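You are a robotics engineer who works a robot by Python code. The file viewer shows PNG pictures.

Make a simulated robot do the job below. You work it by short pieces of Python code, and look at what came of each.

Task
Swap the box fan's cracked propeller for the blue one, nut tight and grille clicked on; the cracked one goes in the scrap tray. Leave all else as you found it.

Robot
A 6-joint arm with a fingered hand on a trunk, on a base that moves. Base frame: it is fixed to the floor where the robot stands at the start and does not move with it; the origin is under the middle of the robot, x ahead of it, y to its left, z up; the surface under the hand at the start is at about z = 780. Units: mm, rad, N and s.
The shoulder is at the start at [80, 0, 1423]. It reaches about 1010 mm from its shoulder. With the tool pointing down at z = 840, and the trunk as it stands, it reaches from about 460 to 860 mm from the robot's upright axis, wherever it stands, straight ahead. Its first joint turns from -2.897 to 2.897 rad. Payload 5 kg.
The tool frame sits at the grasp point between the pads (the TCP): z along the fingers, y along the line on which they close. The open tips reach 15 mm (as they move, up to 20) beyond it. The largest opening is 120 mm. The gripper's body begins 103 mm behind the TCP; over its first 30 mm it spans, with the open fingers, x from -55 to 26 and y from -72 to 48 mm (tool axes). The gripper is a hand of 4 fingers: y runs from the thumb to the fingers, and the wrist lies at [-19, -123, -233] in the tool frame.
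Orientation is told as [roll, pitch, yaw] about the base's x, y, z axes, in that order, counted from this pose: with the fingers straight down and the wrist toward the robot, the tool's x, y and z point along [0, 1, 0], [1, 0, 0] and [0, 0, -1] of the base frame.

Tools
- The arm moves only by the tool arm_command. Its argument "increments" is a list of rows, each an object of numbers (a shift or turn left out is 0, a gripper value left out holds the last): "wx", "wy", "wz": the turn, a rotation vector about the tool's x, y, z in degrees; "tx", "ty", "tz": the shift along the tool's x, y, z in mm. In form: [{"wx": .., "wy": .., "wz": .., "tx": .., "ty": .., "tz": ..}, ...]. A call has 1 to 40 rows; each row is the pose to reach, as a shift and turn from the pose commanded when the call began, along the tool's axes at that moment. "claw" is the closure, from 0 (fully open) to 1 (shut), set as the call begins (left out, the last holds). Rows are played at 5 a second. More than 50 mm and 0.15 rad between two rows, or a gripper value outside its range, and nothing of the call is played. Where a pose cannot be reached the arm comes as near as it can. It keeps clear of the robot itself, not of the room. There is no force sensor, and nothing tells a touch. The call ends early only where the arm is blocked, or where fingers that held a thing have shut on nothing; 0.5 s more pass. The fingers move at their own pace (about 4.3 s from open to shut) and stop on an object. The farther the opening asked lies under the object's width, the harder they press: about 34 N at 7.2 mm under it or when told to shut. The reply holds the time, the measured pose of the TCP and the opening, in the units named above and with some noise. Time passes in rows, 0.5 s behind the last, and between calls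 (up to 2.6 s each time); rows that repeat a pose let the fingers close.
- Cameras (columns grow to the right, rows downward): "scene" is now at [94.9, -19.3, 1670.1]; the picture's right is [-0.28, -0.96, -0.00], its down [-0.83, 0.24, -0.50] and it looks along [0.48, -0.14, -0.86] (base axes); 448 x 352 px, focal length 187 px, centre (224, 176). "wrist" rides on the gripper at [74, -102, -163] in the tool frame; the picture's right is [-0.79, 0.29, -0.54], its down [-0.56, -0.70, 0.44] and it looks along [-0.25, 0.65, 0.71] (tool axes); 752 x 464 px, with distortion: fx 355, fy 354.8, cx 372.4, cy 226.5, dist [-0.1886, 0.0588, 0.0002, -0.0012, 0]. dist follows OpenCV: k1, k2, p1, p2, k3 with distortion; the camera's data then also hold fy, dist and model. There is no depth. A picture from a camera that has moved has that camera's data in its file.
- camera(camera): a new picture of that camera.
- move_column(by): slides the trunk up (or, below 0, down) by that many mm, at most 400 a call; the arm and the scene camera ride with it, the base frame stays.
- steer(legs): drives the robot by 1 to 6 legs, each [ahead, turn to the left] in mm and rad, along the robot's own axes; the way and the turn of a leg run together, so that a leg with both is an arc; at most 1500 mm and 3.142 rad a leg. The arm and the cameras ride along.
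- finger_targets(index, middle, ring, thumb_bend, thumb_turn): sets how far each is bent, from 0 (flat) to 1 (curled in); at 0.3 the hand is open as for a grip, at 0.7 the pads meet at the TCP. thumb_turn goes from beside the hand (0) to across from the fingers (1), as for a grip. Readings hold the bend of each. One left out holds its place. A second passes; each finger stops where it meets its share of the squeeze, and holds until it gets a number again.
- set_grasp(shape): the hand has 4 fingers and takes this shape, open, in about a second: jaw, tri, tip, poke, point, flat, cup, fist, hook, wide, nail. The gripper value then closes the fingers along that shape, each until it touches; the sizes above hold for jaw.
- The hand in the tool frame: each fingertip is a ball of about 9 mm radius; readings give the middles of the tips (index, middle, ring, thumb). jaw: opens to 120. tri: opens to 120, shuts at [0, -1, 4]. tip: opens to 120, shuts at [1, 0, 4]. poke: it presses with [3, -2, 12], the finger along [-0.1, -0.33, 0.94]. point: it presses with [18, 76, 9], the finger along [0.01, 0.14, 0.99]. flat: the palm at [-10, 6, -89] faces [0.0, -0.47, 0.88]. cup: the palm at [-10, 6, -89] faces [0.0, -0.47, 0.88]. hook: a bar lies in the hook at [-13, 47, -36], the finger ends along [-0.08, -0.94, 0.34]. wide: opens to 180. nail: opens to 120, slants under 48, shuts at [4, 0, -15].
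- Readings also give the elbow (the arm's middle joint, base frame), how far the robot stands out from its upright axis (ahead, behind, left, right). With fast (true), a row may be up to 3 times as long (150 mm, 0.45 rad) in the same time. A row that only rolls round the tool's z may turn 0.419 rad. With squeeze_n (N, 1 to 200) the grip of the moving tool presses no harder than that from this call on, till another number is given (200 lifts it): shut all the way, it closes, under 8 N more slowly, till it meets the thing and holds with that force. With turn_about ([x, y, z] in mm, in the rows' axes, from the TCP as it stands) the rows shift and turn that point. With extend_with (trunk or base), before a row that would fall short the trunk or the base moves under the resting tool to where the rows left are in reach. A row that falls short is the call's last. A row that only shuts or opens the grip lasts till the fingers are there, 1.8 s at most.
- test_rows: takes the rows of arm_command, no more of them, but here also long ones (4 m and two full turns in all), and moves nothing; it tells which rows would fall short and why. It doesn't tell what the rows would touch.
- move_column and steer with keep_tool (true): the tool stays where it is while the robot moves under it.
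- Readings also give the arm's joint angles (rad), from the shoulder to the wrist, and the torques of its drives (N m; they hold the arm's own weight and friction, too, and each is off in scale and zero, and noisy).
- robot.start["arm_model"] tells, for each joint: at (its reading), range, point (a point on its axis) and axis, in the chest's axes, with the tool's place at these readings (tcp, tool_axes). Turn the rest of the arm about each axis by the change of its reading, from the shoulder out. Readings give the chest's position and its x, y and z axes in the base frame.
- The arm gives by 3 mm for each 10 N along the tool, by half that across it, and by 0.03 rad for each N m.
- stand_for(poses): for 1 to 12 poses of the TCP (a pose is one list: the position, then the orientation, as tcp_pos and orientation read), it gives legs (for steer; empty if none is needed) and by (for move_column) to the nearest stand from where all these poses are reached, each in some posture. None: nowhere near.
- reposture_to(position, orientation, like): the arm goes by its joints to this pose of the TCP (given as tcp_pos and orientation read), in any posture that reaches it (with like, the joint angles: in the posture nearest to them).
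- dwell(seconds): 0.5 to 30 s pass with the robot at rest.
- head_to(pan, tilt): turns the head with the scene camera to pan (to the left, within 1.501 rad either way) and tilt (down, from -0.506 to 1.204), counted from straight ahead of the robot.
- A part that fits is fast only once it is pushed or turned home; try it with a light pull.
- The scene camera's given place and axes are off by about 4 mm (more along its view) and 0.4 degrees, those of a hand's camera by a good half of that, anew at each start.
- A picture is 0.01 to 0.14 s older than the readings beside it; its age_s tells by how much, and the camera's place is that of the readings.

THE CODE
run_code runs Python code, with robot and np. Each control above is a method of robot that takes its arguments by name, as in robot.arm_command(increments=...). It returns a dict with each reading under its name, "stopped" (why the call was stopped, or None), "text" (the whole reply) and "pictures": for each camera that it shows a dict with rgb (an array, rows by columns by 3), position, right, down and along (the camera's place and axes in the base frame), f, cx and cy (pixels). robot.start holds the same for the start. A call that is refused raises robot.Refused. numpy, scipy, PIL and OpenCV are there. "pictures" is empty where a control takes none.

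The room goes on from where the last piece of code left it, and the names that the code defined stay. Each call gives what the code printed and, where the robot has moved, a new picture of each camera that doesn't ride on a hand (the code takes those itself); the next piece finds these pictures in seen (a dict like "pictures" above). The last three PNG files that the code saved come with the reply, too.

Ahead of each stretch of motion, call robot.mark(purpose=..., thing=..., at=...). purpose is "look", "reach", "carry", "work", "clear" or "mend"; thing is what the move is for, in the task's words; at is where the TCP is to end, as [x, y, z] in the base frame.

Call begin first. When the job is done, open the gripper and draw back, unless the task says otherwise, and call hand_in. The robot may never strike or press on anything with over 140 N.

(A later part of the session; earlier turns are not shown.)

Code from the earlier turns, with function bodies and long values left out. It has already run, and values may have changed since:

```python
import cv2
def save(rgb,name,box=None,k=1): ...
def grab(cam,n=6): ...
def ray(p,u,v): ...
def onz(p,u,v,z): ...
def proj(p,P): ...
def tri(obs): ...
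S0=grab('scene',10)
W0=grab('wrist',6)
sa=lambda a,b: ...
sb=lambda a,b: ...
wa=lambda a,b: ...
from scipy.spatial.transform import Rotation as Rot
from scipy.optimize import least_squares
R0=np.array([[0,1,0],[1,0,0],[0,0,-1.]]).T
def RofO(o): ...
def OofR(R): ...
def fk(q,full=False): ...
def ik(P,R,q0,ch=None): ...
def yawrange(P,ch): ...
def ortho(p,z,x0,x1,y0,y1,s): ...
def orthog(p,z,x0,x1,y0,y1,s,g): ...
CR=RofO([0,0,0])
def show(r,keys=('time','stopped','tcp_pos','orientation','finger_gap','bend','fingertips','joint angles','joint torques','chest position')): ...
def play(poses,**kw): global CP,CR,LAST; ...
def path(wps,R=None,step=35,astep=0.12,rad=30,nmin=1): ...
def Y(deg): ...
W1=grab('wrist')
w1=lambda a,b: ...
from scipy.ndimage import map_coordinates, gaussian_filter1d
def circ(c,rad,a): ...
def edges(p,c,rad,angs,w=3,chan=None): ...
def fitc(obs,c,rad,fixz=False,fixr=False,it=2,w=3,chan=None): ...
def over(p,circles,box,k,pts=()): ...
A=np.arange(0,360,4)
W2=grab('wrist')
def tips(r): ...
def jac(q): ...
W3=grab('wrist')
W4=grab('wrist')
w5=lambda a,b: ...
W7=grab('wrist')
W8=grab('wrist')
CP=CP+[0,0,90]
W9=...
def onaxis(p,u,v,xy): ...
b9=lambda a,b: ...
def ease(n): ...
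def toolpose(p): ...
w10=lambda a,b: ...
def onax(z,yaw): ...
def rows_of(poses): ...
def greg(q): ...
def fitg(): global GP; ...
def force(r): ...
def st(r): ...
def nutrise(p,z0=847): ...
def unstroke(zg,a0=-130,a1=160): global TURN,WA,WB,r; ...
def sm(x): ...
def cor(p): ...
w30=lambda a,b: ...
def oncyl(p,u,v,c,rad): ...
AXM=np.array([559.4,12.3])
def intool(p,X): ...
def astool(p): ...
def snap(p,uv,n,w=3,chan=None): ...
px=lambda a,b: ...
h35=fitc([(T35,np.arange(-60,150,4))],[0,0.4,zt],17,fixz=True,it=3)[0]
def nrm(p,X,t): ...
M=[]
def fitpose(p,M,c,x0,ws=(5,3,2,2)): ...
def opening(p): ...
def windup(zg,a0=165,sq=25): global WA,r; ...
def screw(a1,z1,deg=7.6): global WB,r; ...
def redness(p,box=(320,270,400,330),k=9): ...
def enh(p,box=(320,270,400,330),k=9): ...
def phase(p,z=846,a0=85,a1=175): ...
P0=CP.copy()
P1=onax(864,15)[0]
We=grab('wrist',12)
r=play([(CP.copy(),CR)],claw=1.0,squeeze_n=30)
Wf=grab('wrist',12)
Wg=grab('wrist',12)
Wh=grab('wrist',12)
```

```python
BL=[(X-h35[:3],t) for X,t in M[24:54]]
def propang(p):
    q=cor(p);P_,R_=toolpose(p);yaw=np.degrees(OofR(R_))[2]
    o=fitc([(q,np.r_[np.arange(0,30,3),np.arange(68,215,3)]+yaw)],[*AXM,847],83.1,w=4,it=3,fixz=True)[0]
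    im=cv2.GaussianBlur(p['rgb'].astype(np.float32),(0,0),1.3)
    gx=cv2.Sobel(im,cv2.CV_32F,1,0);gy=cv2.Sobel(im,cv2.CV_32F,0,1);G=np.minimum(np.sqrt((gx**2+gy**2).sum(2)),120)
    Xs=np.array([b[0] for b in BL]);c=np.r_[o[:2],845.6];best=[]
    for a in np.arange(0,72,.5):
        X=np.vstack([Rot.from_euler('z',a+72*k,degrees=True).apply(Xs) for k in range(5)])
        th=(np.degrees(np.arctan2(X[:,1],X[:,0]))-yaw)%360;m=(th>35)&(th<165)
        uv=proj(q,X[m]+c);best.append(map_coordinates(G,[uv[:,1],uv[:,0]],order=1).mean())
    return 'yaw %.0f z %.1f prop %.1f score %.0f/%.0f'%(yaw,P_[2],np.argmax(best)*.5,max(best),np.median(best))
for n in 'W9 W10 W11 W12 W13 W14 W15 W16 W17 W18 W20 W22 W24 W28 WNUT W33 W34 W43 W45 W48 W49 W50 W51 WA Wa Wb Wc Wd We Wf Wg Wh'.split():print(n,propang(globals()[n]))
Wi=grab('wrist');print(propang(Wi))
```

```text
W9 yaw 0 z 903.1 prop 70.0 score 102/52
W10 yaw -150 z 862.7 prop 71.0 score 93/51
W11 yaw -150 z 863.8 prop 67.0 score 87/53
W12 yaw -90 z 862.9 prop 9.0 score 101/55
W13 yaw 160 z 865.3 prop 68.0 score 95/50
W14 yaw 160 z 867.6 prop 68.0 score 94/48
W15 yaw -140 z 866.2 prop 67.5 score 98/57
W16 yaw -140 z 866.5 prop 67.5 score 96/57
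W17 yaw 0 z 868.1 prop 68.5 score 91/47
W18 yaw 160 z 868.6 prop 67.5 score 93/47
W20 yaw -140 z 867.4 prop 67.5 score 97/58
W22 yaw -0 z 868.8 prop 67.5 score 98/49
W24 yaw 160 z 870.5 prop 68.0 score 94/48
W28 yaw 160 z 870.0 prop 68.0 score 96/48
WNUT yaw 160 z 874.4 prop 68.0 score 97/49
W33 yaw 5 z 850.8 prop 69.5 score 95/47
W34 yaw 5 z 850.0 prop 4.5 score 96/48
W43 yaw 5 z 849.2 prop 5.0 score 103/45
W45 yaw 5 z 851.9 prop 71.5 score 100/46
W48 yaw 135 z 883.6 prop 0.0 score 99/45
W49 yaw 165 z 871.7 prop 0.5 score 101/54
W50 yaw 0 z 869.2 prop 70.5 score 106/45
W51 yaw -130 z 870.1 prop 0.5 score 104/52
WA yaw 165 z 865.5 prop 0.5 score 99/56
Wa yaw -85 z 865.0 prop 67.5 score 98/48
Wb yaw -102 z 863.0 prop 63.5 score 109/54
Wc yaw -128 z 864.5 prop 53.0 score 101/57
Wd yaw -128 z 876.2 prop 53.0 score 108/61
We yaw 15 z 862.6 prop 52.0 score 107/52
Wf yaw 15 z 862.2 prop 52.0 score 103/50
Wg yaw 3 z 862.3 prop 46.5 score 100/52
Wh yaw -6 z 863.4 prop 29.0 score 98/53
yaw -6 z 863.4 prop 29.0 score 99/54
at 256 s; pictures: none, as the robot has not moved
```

```python
robot.mark(purpose='clear',thing='nut',at=[558,12,910])
r=play([(CP.copy(),CR)],claw=0.55);st(r)
assert r['finger_gap']>33
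Wj=grab('wrist',10);print(phase(Wj,846,75,200),nutrise(Wj,846))
robot.mark(purpose='reach',thing='grille',at=[834,-121,826])
ps=path([[558.2,11.7,925],[690,-85,935],[834,-121,917]],Y(-9),step=33,rad=40)
t=robot.test_rows(increments=rows_of(ps))['text'];assert t.startswith('every'),t
r=play(ps);st(r)
W60=grab('wrist');save(W60['rgb'],'w.png',None,1.5)
def rim(p,c,an=np.arange(10,190,3)):
    P_,R_=toolpose(p);o=fitc([(cor(p),an)],c,89.8,w=5,it=3,fixr=True);return o[0][:3],R0@R_.T@(o[0][:3]-P_),o[1]
for n,p,c in (('2',W2,[559,12,850]),('3',W3,[559,12,850]),('4',W4,[557,12,883]),('7',W7,[835,-122,785]),('8',W8,[835,-122,785]),('60',W60,[835,-122,785])):print(n,rim(p,c))
S60=grab('scene');save(S60['rgb'],'a.png',(130,130,270,230),9)
```

```text
t 257.5 stop None cmd [558.21  11.73 863.8 ] tcp [557.7, 13.0, 864.3] err [-0.51  1.27  0.5 ] ori [ 0.17  0.29 -6.82] gap 53.2 F,Mz [ 0.15 -0.09 -0.15  0.02] ch 1512.9
yaw -6.9 phase 2.5 rel 9.4 amp 0.16 res 0.18 (array([557.97,  13.05]), array([-0.03, -0.03, -2.44]))
t 260.3 stop None cmd [ 834. -121.  917.] tcp [834.3, -120.4, 917.1] err [0.3 0.6 0.1] ori [ 0.11  0.4  -8.94] gap 53.4 F,Mz [ 0.48 -0.13 -0.5   0.06] ch 1513.5
2 (array([558.4 ,  12.21, 851.4 ]), array([  1.55,  -3.26, -37.66]), np.float64(0.11))
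3 (array([558.8 ,  12.53, 850.96]), array([  1.1 ,  -2.89, -40.41]), np.float64(0.1))
4 (array([557.25,  12.  , 882.98]), array([  0.93,  -3.27, -41.19]), np.float64(0.11))
7 (array([ 835.39, -122.52,  784.37]), array([  2.71,  -2.73, -41.09]), np.float64(0.18))
8 (array([ 833.96, -121.04,  785.03]), array([   0.99,   -2.68, -129.49]), np.float64(0.1))
60 (array([ 834.61, -120.99,  786.  ]), array([   0.27,   -1.59, -131.4 ]), np.float64(0.08))
at 260 s; pictures: scene, w.png, a.png
```

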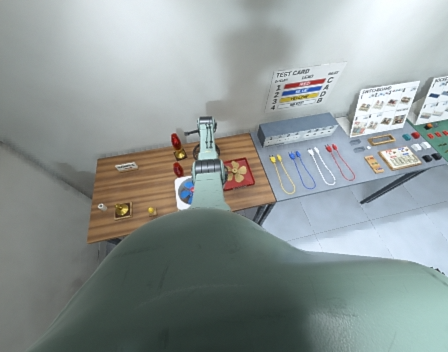

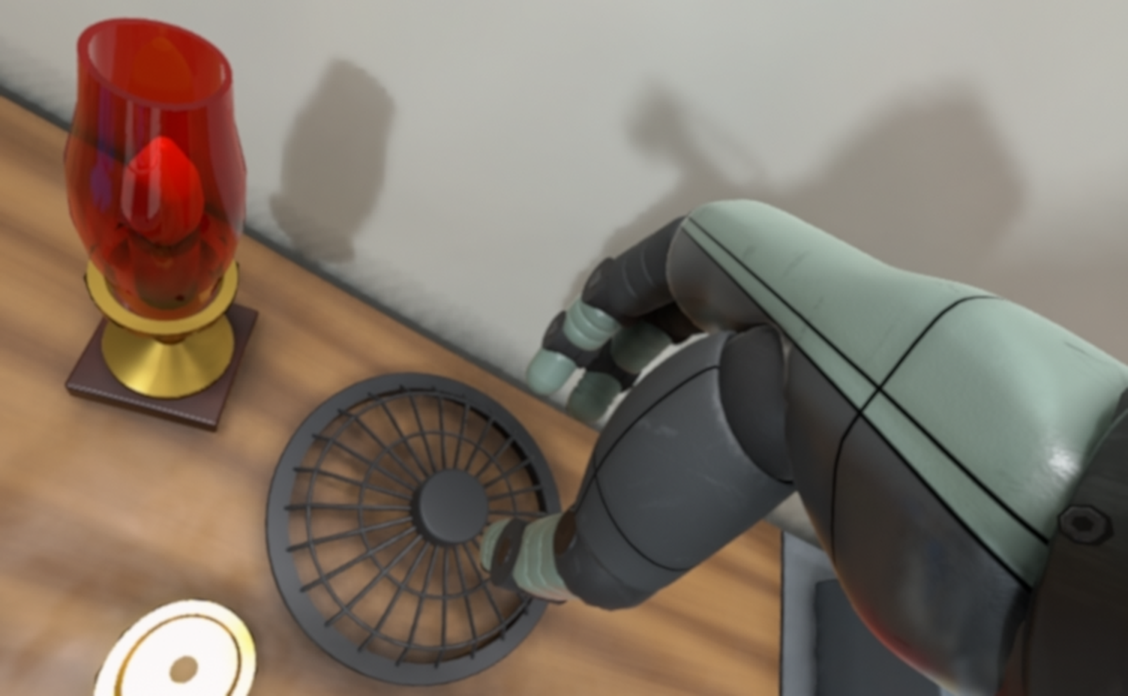

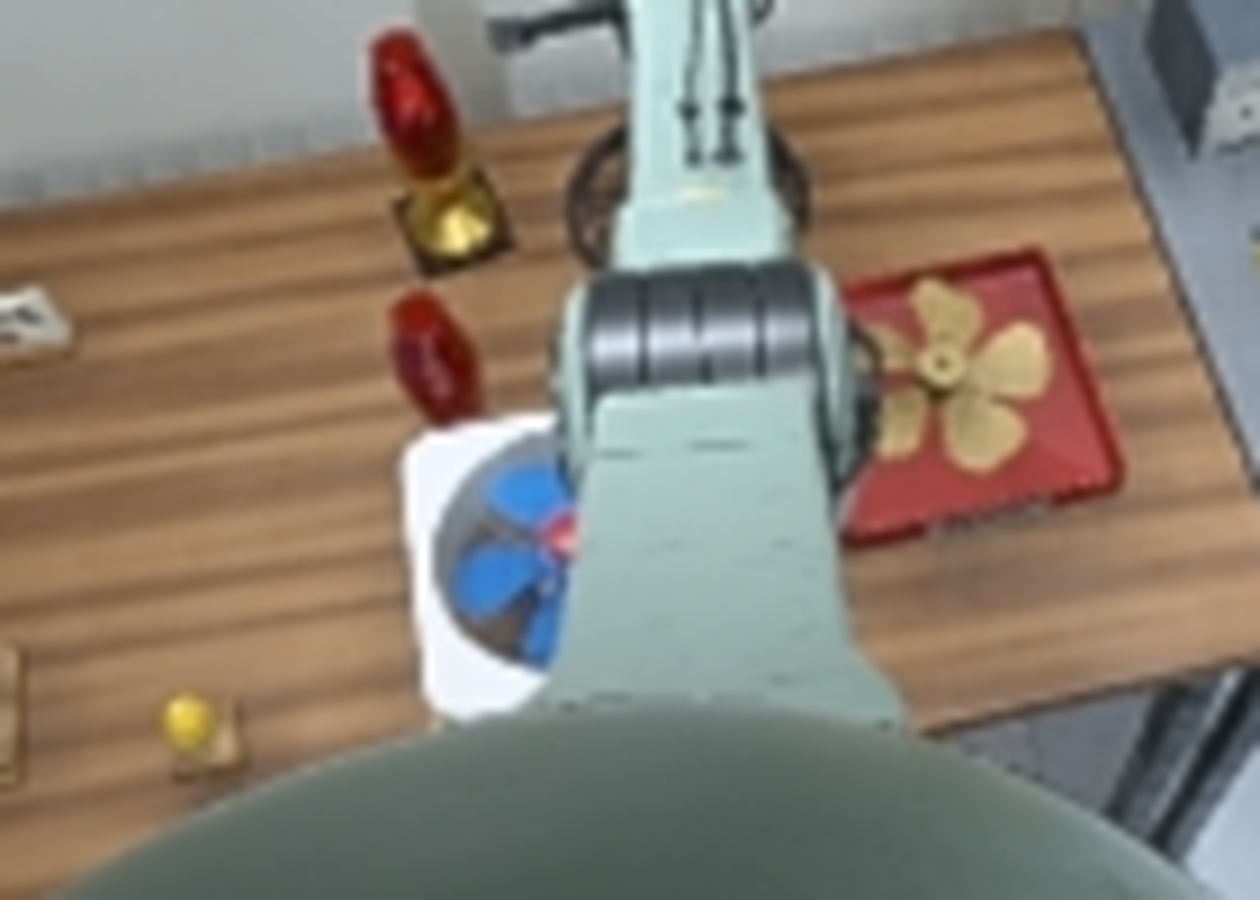

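```python
r=robot.move_column(by=-89);CP=CP-[0,0,89];st(r)
W61=grab('wrist');rr=rim(W61,[835,-122,785]);print(rr)
d=Y(-9)@R0.T@(rr[1]-[1.0,-.5,-40.3]);print(d)
assert np.linalg.norm(d)<6
r=play([(CP+d,CR)]*6,claw=1.0,squeeze_n=26);st(r);print(r['fingertips'])
W62=grab('wrist');print(rim(W62,[835,-122,785]))
save(np.hstack([over(W3,[],(300,240,420,360),6),over(W62,[],(300,240,420,360),6)]),'a.png')
```

```text
t 261.9 stop None cmd [ 834. -121.  828.] tcp [834.8, -118.9, 828.9] err [0.8 2.1 0.9] ori [-0.06  0.06 -8.82] gap 53.4 F,Mz [ 0.03 -0.03 -0.23 -0.05] ch 1424.0
(array([ 834.84, -122.26,  784.85]), array([  0.36,  -2.47, -44.46]), np.float64(0.12))
[-0.94 -1.84 -4.16]
t 263.6 stop None cmd [ 833.06 -122.84  823.84] tcp [835.0, -122.1, 825.9] err [1.94 0.74 2.06] ori [ 0.11 -0.23 -8.94] gap 31.1 F,Mz [-0.53 -0.1   3.59 -0.07] ch 1424.5
[[11.7, 22.3, 5.1], [-10.6, 23.0, 4.5], [-33.3, -8.1, -68.4], [0.3, -26.6, 3.1]]
(array([ 835.08, -122.23,  783.72]), array([  0.19,  -0.31, -42.54]), np.float64(0.13))
at 264 s; pictures: scene, a.png
```

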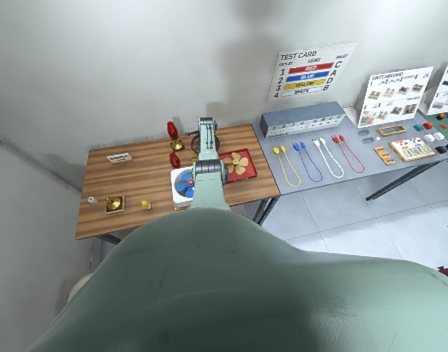

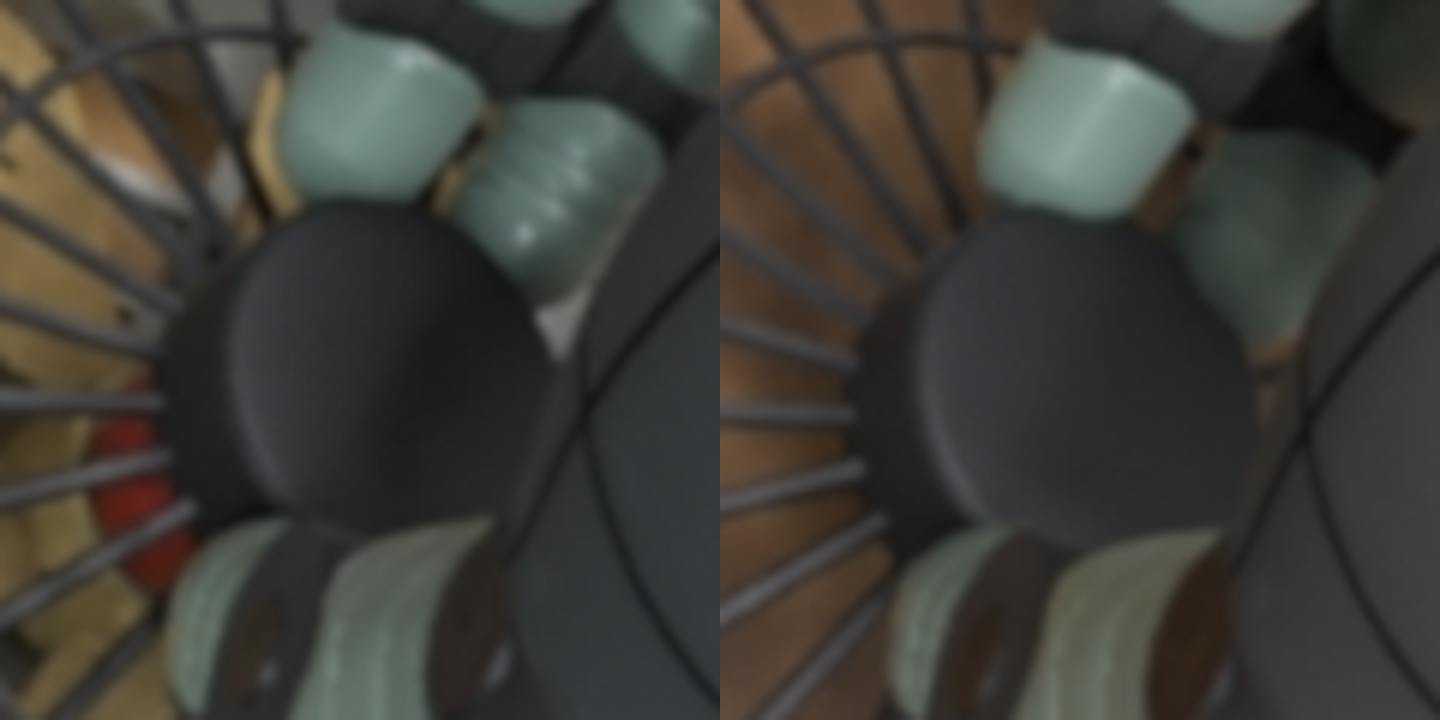

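```python
robot.mark(purpose='carry',thing='grille',at=[558,12,892])
r=play([(CP+[0,0,z],CR) for z in (3,8,16,26,36)]);st(r);print(r['fingertips'])
W63=grab('wrist');rr=rim(W63,np.array(r['tcp_pos'])-[0,0,42]);print(rr)
W64=W63
if abs(rr[1][2]+42.5)<2.5 and r['finger_gap']>24:
    r=play(path([[CP[0],CP[1],895],[690,-100,935],[558.3,11.8,940],[558.3,11.8,912]],Y(0),step=26,rad=45));st(r)
    W64=grab('wrist');print(rim(W64,np.array(r['tcp_pos'])-[0,0,42]))
save(W64['rgb'],'w.png',None,2)
```

```text
t 265.1 stop None cmd [ 833.06 -122.84  859.84] tcp [833.5, -122.4, 858.5] err [ 0.44  0.44 -1.34] ori [-0.06  0.17 -8.94] gap 28.7 F,Mz [-0.27 -0.17 -0.73 -0.03] ch 1424.0
[[11.7, 21.8, 5.8], [-12.5, 23.3, 4.4], [-33.1, -4.7, -77.3], [0.3, -26.6, 3.1]]
(array([ 831.79, -120.98,  817.75]), array([ -0.72,  -0.67, -42.19]), np.float64(0.08))
t 268.7 stop None cmd [558.3  11.8 912. ] tcp [559.1, 13.1, 911.9] err [ 0.8  1.3 -0.1] ori [-0.17  0.11 -0.17] gap 28.6 F,Mz [ 0.77 -0.13 -1.33  0.01] ch 1424.1
(array([558.22,  12.64, 871.  ]), array([ -0.85,  -1.36, -42.34]), np.float64(0.06))
at 269 s; pictures: scene, w.png
```

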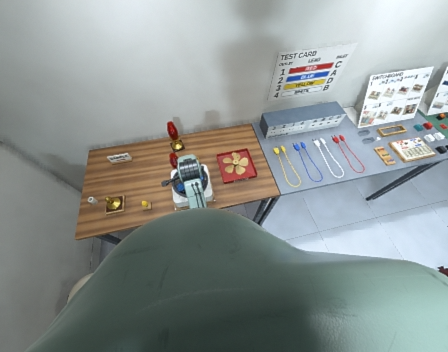

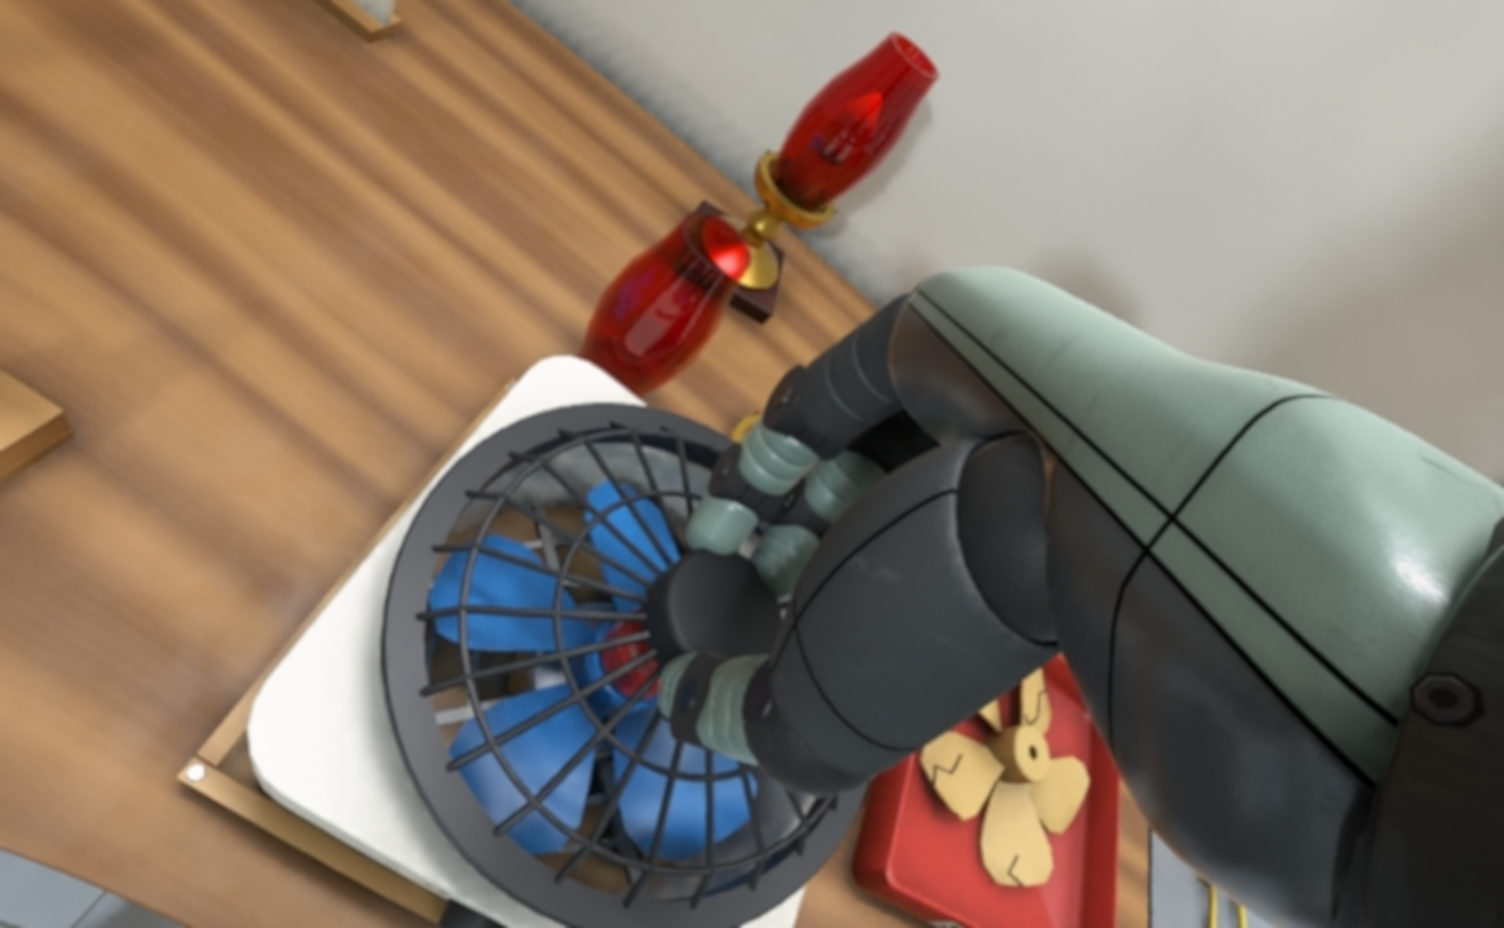

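```python
q=cor(W9)
pl=[(700,420),(600,347),(577,340),(552,346),(532,365),(400,516),(268,680),(255,708),(256,745),(270,778),(295,800),(440,880)]
V=[onz(q,a/2-.5,b/2-.5,847) for a,b in pl];H=[]
for a,b in zip(V[:-1],V[1:]):
    L=np.linalg.norm(b-a);n=max(2,int(L/5))
    for f in (np.arange(n)+.5)/n:
        X=a+(b-a)*f;t=(b-a)/L;u,nn=nrm(q,X,t);s_,g=snap(q,u,nn,4)
        if g>.8:H.append((onz(q,*(u+s_*nn),847),t))
print(len(H))
def housing(p):
    q=cor(p);x=np.zeros(3);Xs=np.array([h[0] for h in H])
    for w in (4,3,2):
        tg=[];ns=[];ok=[]
        for X,t in H:
            u,n=nrm(q,X+x,t);s_,g=snap(q,u,n,w);tg.append(u+s_*n);ns.append(n);ok.append(g>.8)
        tg,ns,ok=map(np.array,(tg,ns,ok))
        s=least_squares(lambda x:((proj(q,Xs+x)-tg)*ns).sum(1)[ok],x,loss='cauchy',f_scale=.5);x=s.x
    return x,np.median(np.abs(s.fun)).round(2),ok.sum()
def grel(p,z):
    h=housing(p);g=rim(p,[558.5,12.3,z],np.arange(10,200,3))[0]
    k=fitc([(cor(p),np.arange(60,175,3))],g+[0,0,22],19.8,fixz=True,fixr=True,it=2)[0]
    return 'rim rel housing',g-h[0],h,'knob-rim',k[:2]-g[:2]
for n,p,z in (('1',W1,851),('2',W2,851),('3',W3,851),('4',W4,883),('64',W64,871)):print(n,grel(p,z))
```

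```text
59
1 ('rim rel housing', array([557.15,  11.29, 851.8 ]), (array([ 2.53,  1.79, -1.37]), np.float64(0.09), np.int64(59)), 'knob-rim', array([-0.51,  0.47]))
2 ('rim rel housing', array([557.99,  11.35, 851.05]), (array([0.4 , 0.86, 0.38]), np.float64(0.09), np.int64(59)), 'knob-rim', array([-1.96,  1.07]))
3 ('rim rel housing', array([558.21,  11.37, 850.72]), (array([0.58, 1.16, 0.25]), np.float64(0.1), np.int64(59)), 'knob-rim', array([-1.77,  1.06]))
4 ('rim rel housing', array([556.49,  10.81, 883.01]), (array([ 0.76,  1.19, -0.05]), np.float64(0.11), np.int64(55)), 'knob-rim', array([-1.37,  0.91]))
64 ('rim rel housing', array([556.76,  12.04, 870.05]), (array([1.46, 0.6 , 0.95]), np.float64(0.21), np.int64(56)), 'knob-rim', array([-0.66,  1.07]))
at 269 s; pictures: none, as the robot has not moved
```

```python
xy=CP[:2]+[1.2,-.7]
r=play([(np.r_[xy,z],Y(0)) for z in (910,906,902,899,896.5,894.5,892.5)]);st(r)
W65=grab('wrist');print(grel(W65,r['tcp_pos'][2]-42));save(W65['rgb'],'w.png',None,1.5)
```

```text
t 270.4 stop None cmd [559.5  11.1 892.5] tcp [561.4, 12.1, 893.7] err [1.9 1.  1.2] ori [-0.17  0.06 -0.17] gap 28.3 F,Mz [-0.59  0.01  1.05 -0.09] ch 1424.1
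('rim rel housing', array([557.76,  11.54, 851.58]), (array([1.54, 0.34, 0.03]), np.float64(0.21), np.int64(59)), 'knob-rim', array([-0.77,  0.71]))
at 270 s; pictures: scene, w.png
```

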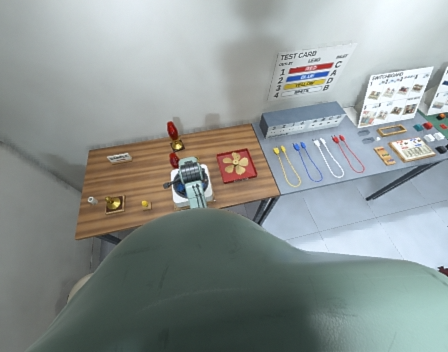

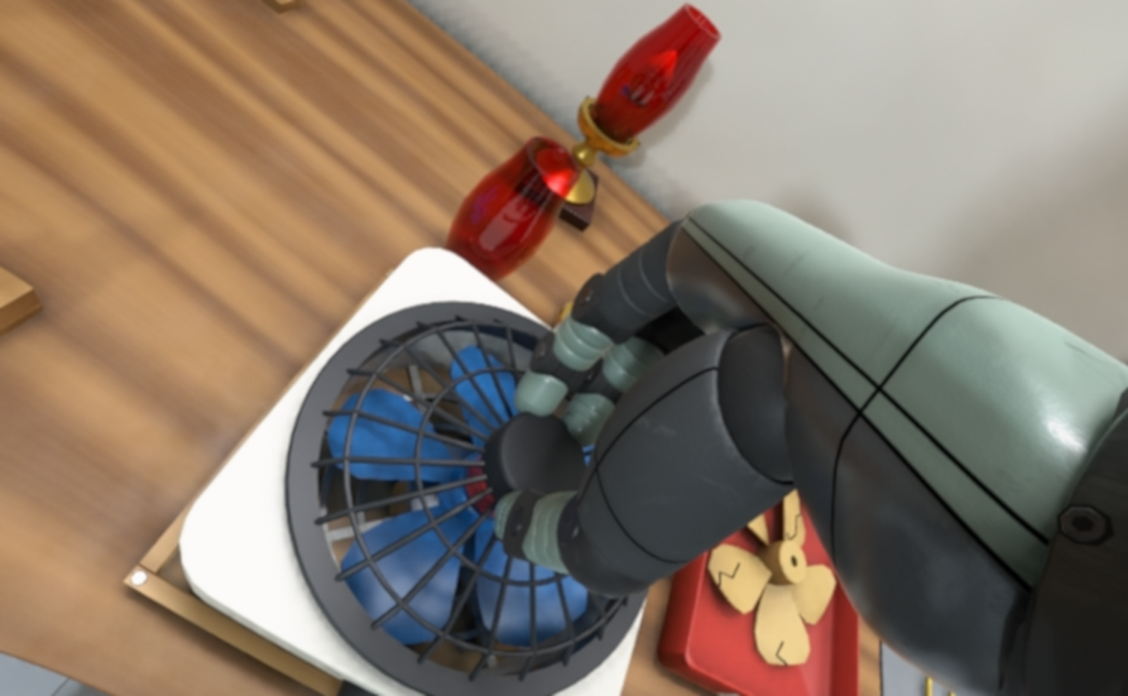

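```python
robot.mark(purpose='work',thing='grille',at=[559.5,11.5,892])
r=play([(np.r_[xy-[.15*(892.5-z),0],z],Y(0)) for z in (890.5,888.5,886.5,884.5)]);st(r)
W66=grab('wrist');print(grel(W66,851))
r=play([(np.r_[xy,z],Y(0)) for z in (888,891,893.5,895.3)]);st(r)
W67=grab('wrist');print(grel(W67,851));save(W67['rgb'],'w.png',None,1.5)
```

```text
t 271.3 stop None cmd [558.3  11.1 884.5] tcp [559.6, 12.9, 891.2] err [1.3 1.8 6.7] ori [-0.06 -0.57 -0.23] gap 28.5 F,Mz [ 0.33 -1.   12.31 -0.05] ch 1424.7
('rim rel housing', array([557.45,  11.28, 851.33]), (array([ 0.99, -0.49, -0.08]), np.float64(0.28), np.int64(59)), 'knob-rim', array([-1.72,  1.13]))
t 273.3 stop None cmd [559.5  11.1 895.3] tcp [561.7, 11.5, 893.5] err [ 2.2  0.4 -1.8] ori [-0.17  0.06 -0.23] gap 27.9 F,Mz [ 0.82  0.04 -1.38  0.  ] ch 1423.9
('rim rel housing', array([557.38,  10.91, 852.94]), (array([0.72, 0.6 , 0.83]), np.float64(0.21), np.int64(59)), 'knob-rim', array([-1.19,  0.74]))
at 273 s; pictures: scene, w.png
```

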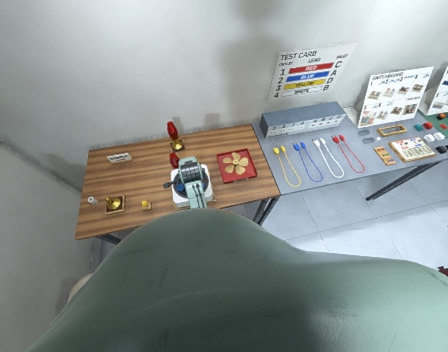

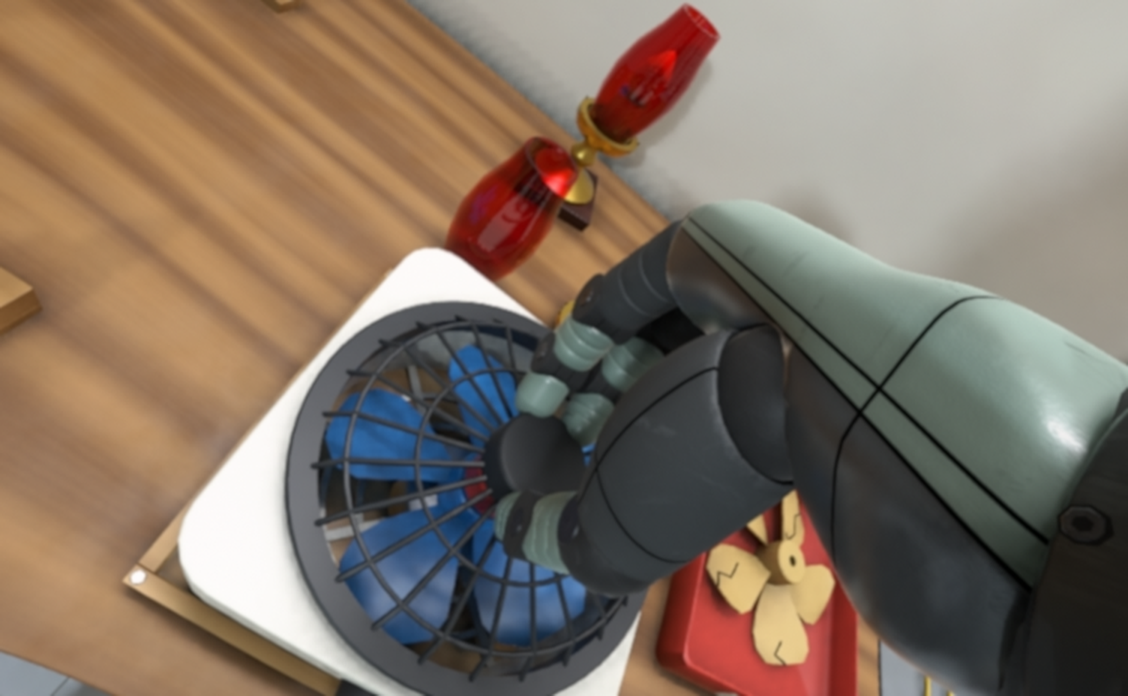

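```python
r=play([(np.r_[xy,z],Y(0)) for z in (896.8,898)]);st(r)
W68=grab('wrist');print(grel(W68,854))
```

```text
t 274.0 stop None cmd [559.5  11.1 898. ] tcp [560.0, 13.1, 896.9] err [ 0.5  2.  -1.1] ori [-0.17  0.06 -0.23] gap 27.9 F,Mz [ 0.54  0.12 -1.19  0.01] ch 1423.9
('rim rel housing', array([557.26,  10.9 , 856.81]), (array([ 2.42,  1.98, -0.59]), np.float64(0.27), np.int64(59)), 'knob-rim', array([-1.03,  0.88]))
at 274 s; pictures: scene
```

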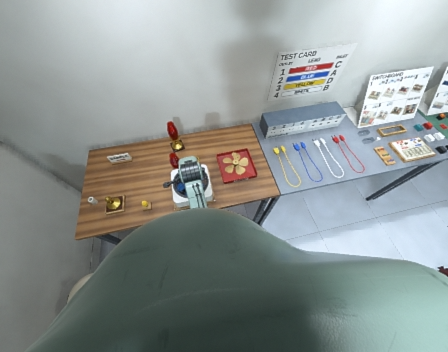

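```python
xy=np.array([559.9,11.3])
r=play([(np.r_[xy,z],Y(0)) for z in (902,906,908,906,902,898,895,892.5)]+[(np.r_[xy-[.15*(892.5-z),0],z],Y(0)) for z in (889.5,886,882.5,879,876,875)]);st(r);print(r['fingertips'],r['joint torques'])
W69=grab('wrist');print(grel(W69,851));save(W69['rgb'],'w.png',None,2)
```

```text
t 276.9 stop None cmd [557.27  11.3  875.  ] tcp [559.8, 11.6, 891.8] err [ 2.52  0.3  16.8 ] ori [-0.11 -0.4  -0.23] gap 29.1 F,Mz [-1.22 -1.65 30.82  0.01] ch 1424.2
[[11.1, 21.8, 4.3], [-11.7, 23.2, 4.2], [-33.1, -4.7, -77.3], [-0.9, -25.8, 2.7]] [-0.67, -2.28, -0.32, -4.06, -0.03, -2.11, -0.23]
('rim rel housing', array([557.4 ,  11.26, 851.36]), (array([0.38, 1.11, 1.56]), np.float64(0.31), np.int64(59)), 'knob-rim', array([-1.75,  1.13]))
at 277 s; pictures: scene, w.png
```

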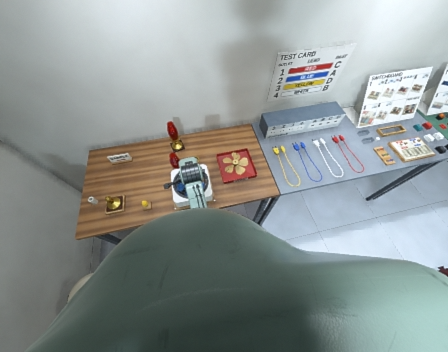

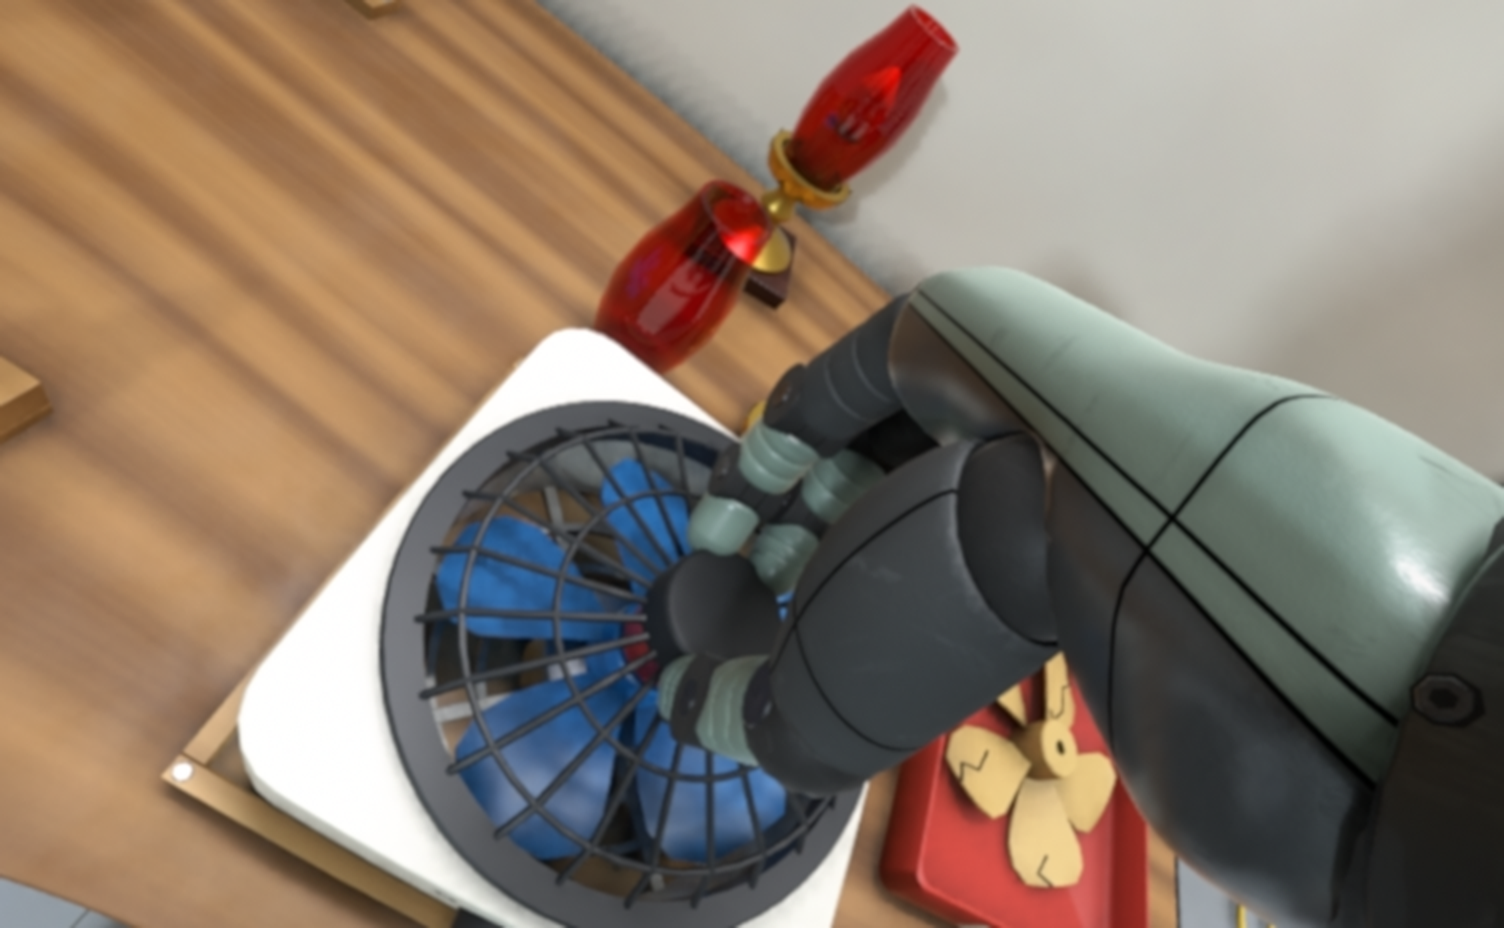

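```python
r=play([(np.r_[xy-[.15*max(0,892.5-z),0],z],Y(0)) for z in (878,883,888,891,893)]);st(r)
W70=grab('wrist');g=grel(W70,851);print(g)
for z in (894.2,895.2):
    if g[1][2]>851.8 or force(r)[2]<-2.8:break
    r=play([(np.r_[xy,z],Y(0))]);st(r);print(r['joint torques'])
    W70=grab('wrist');g=grel(W70,851);print(g)
```

```text
t 278.1 stop None cmd [559.9  11.3 893. ] tcp [559.9, 11.5, 892.2] err [ 0.   0.2 -0.8] ori [-0.29  0.   -0.17] gap 28.3 F,Mz [-0.93 -2.59 -1.51  0.  ] ch 1423.6
('rim rel housing', array([557.16,  11.18, 851.72]), (array([ 1.86,  1.3 , -0.22]), np.float64(0.2), np.int64(59)), 'knob-rim', array([-1.54,  1.07]))
t 278.5 stop None cmd [559.9  11.3 894.2] tcp [560.0, 11.6, 892.3] err [ 0.1  0.3 -1.9] ori [-0.29  0.11 -0.17] gap 28.2 F,Mz [-1.19 -1.68 -6.88 -0.01] ch 1423.7
[-0.47, 16.56, -0.26, 12.75, 0.72, 2.57, 0.21]
('rim rel housing', array([557.08,  11.19, 851.81]), (array([ 2.39,  0.93, -0.34]), np.float64(0.21), np.int64(59)), 'knob-rim', array([-1.56,  1.06]))
at 279 s; pictures: scene
```

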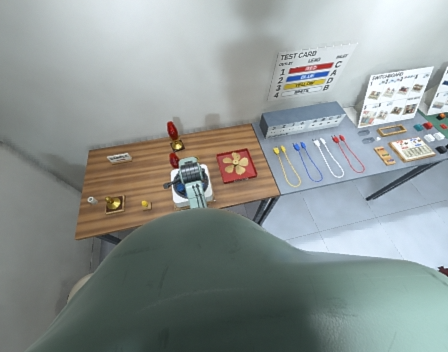

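```python
W71=grab('wrist');g=grel(W71,851);print(g)
assert g[1][2]<852.1
robot.mark(purpose='clear',thing='grille',at=[470,-200,1000])
r=play([(np.r_[xy,891.5],Y(0))]*6,claw=0.4);st(r)
W72=grab('wrist');print(grel(W72,851))
assert r['finger_gap']>42
r=play(path([[*xy,975],[450,-200,1000]],Y(0),step=30,rad=45),claw=0.0);st(r)
W73=grab('wrist');save(W73['rgb'],'w.png',None,2)
S73=grab('scene',10)
save(np.vstack([S0['rgb'][110:240,70:300],S73['rgb'][110:240,70:300]]),'a.png',None,5)
print(fitc([(cor(W73),A),(cor(W72),np.arange(10,200,3))],[559,12,850.5],89.8,w=4,it=3),fitc([(cor(W0),A),(cor(W2),np.arange(10,200,3))],[559,12,850.5],89.8,w=4,it=3))
```

```text
('rim rel housing', array([557.09,  11.23, 851.83]), (array([ 2.38,  0.9 , -0.35]), np.float64(0.21), np.int64(59)), 'knob-rim', array([-1.57,  1.05]))
t 280.6 stop None cmd [559.9  11.3 891.5] tcp [561.2, 14.4, 891.7] err [1.3 3.1 0.2] ori [-0.29  0.11 -0.17] gap 69.3 F,Mz [-0.16  0.11 -0.02  0.01] ch 1423.9
('rim rel housing', array([557.06,  11.26, 851.86]), (array([2.21, 0.91, 0.22]), np.float64(0.2), np.int64(59)), 'knob-rim', array([-1.61,  1.2 ]))
t 283.4 stop None cmd [ 450. -200. 1000.] tcp [448.1, -199.5, 999.1] err [-1.9  0.5 -0.9] ori [-0.17 -0.11 -0.17] gap 113.6 F,Mz [ 0.   -0.26  0.29  0.08] ch 1423.9
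(array([557.07,  13.81, 856.06,  87.94]), np.float64(0.24), 146) (array([558.09,  12.45, 851.83,  89.57]), np.float64(0.18), 106)
at 294 s; pictures: scene, w.png, a.png
```

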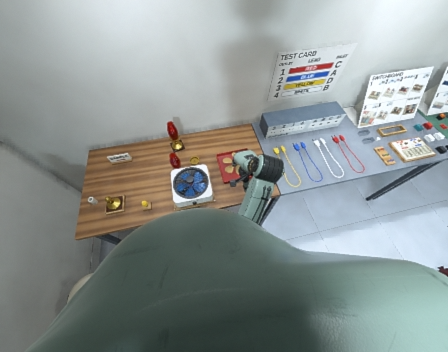

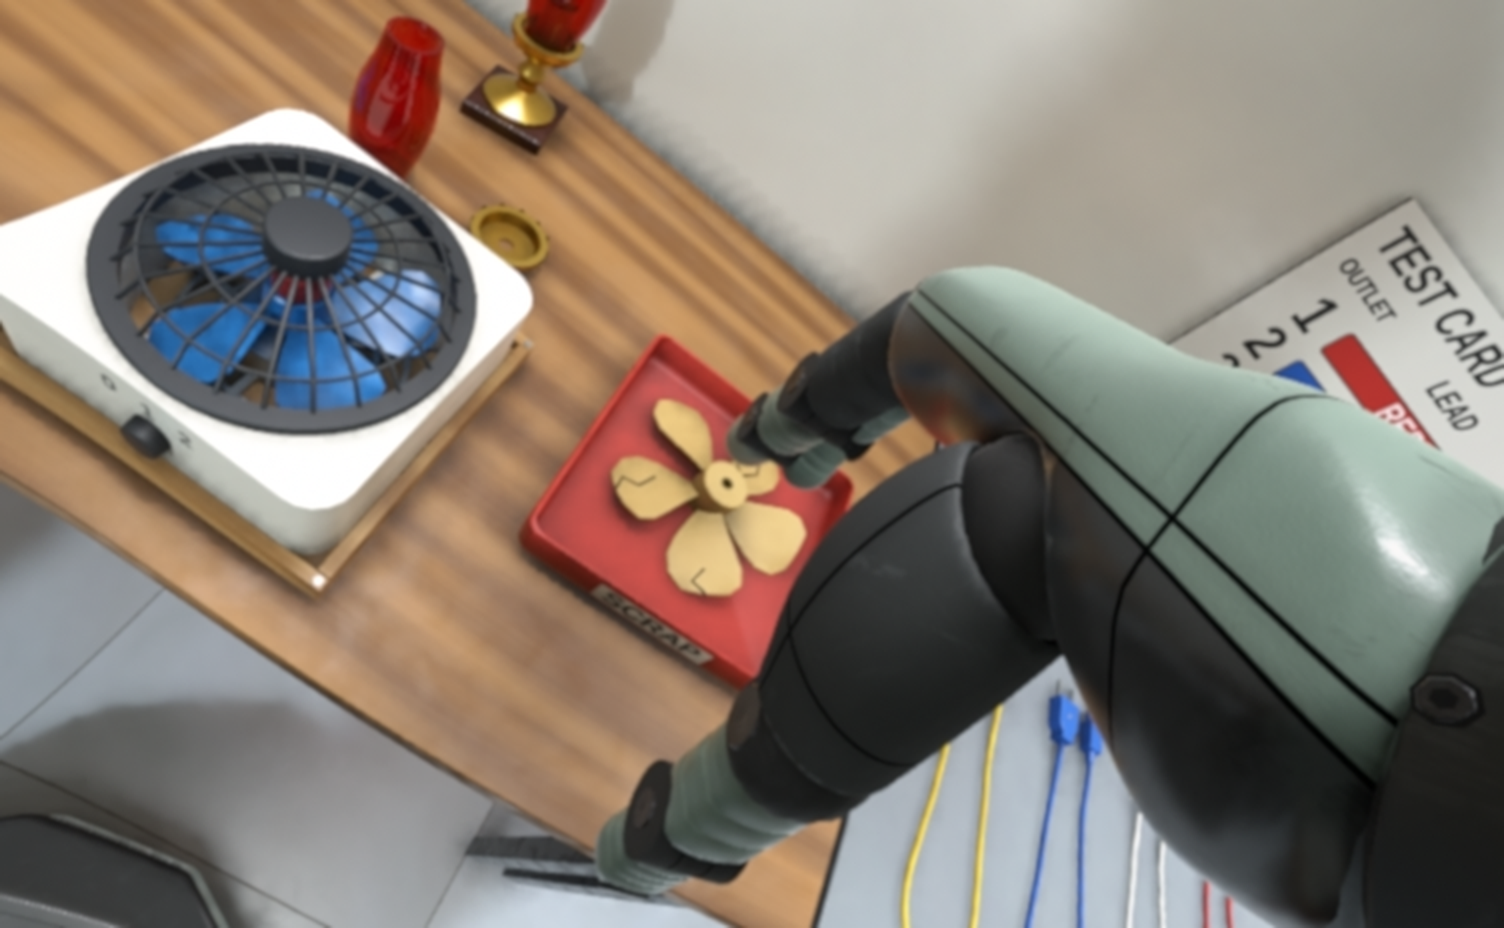

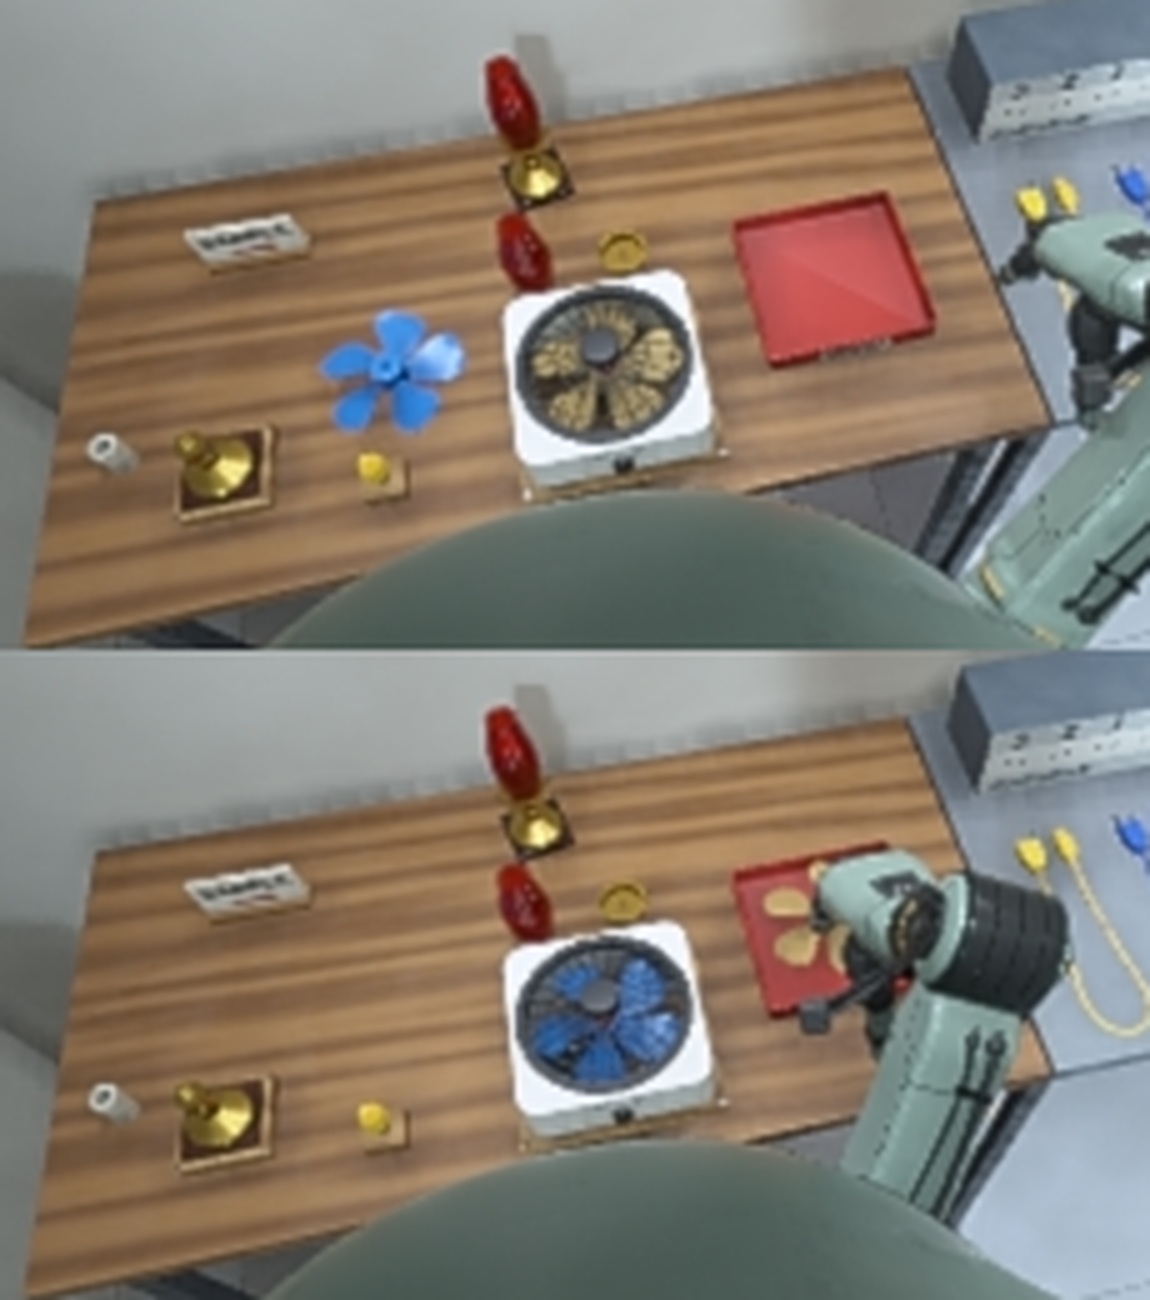

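```python
W74=grab('wrist',4)
print(fitc([(cor(W74),A)],[559,12,850.5],89.8,w=4,it=3,fixr=True),housing(W74))
print(fitc([(cor(W0),A)],[559,12,850.5],89.8,w=4,it=3,fixr=True))
save(np.hstack([orthog(cor(W0),848,449,669,-98,122,3.4,20),orthog(cor(W74),848,449,669,-98,122,3.4,20)]),'a.png')
save(W74['rgb'],'b.png',(0,40,280,300),5)
```

```text
(array([559.65,  15.83, 850.65,  89.8 ]), np.float64(0.42), 90) (array([ 4.01,  5.56, -1.41]), np.float64(0.16), np.int64(47))
(array([557.54,  12.7 , 852.23,  89.8 ]), np.float64(0.29), 48)
at 298 s; pictures: a.png, b.png
```

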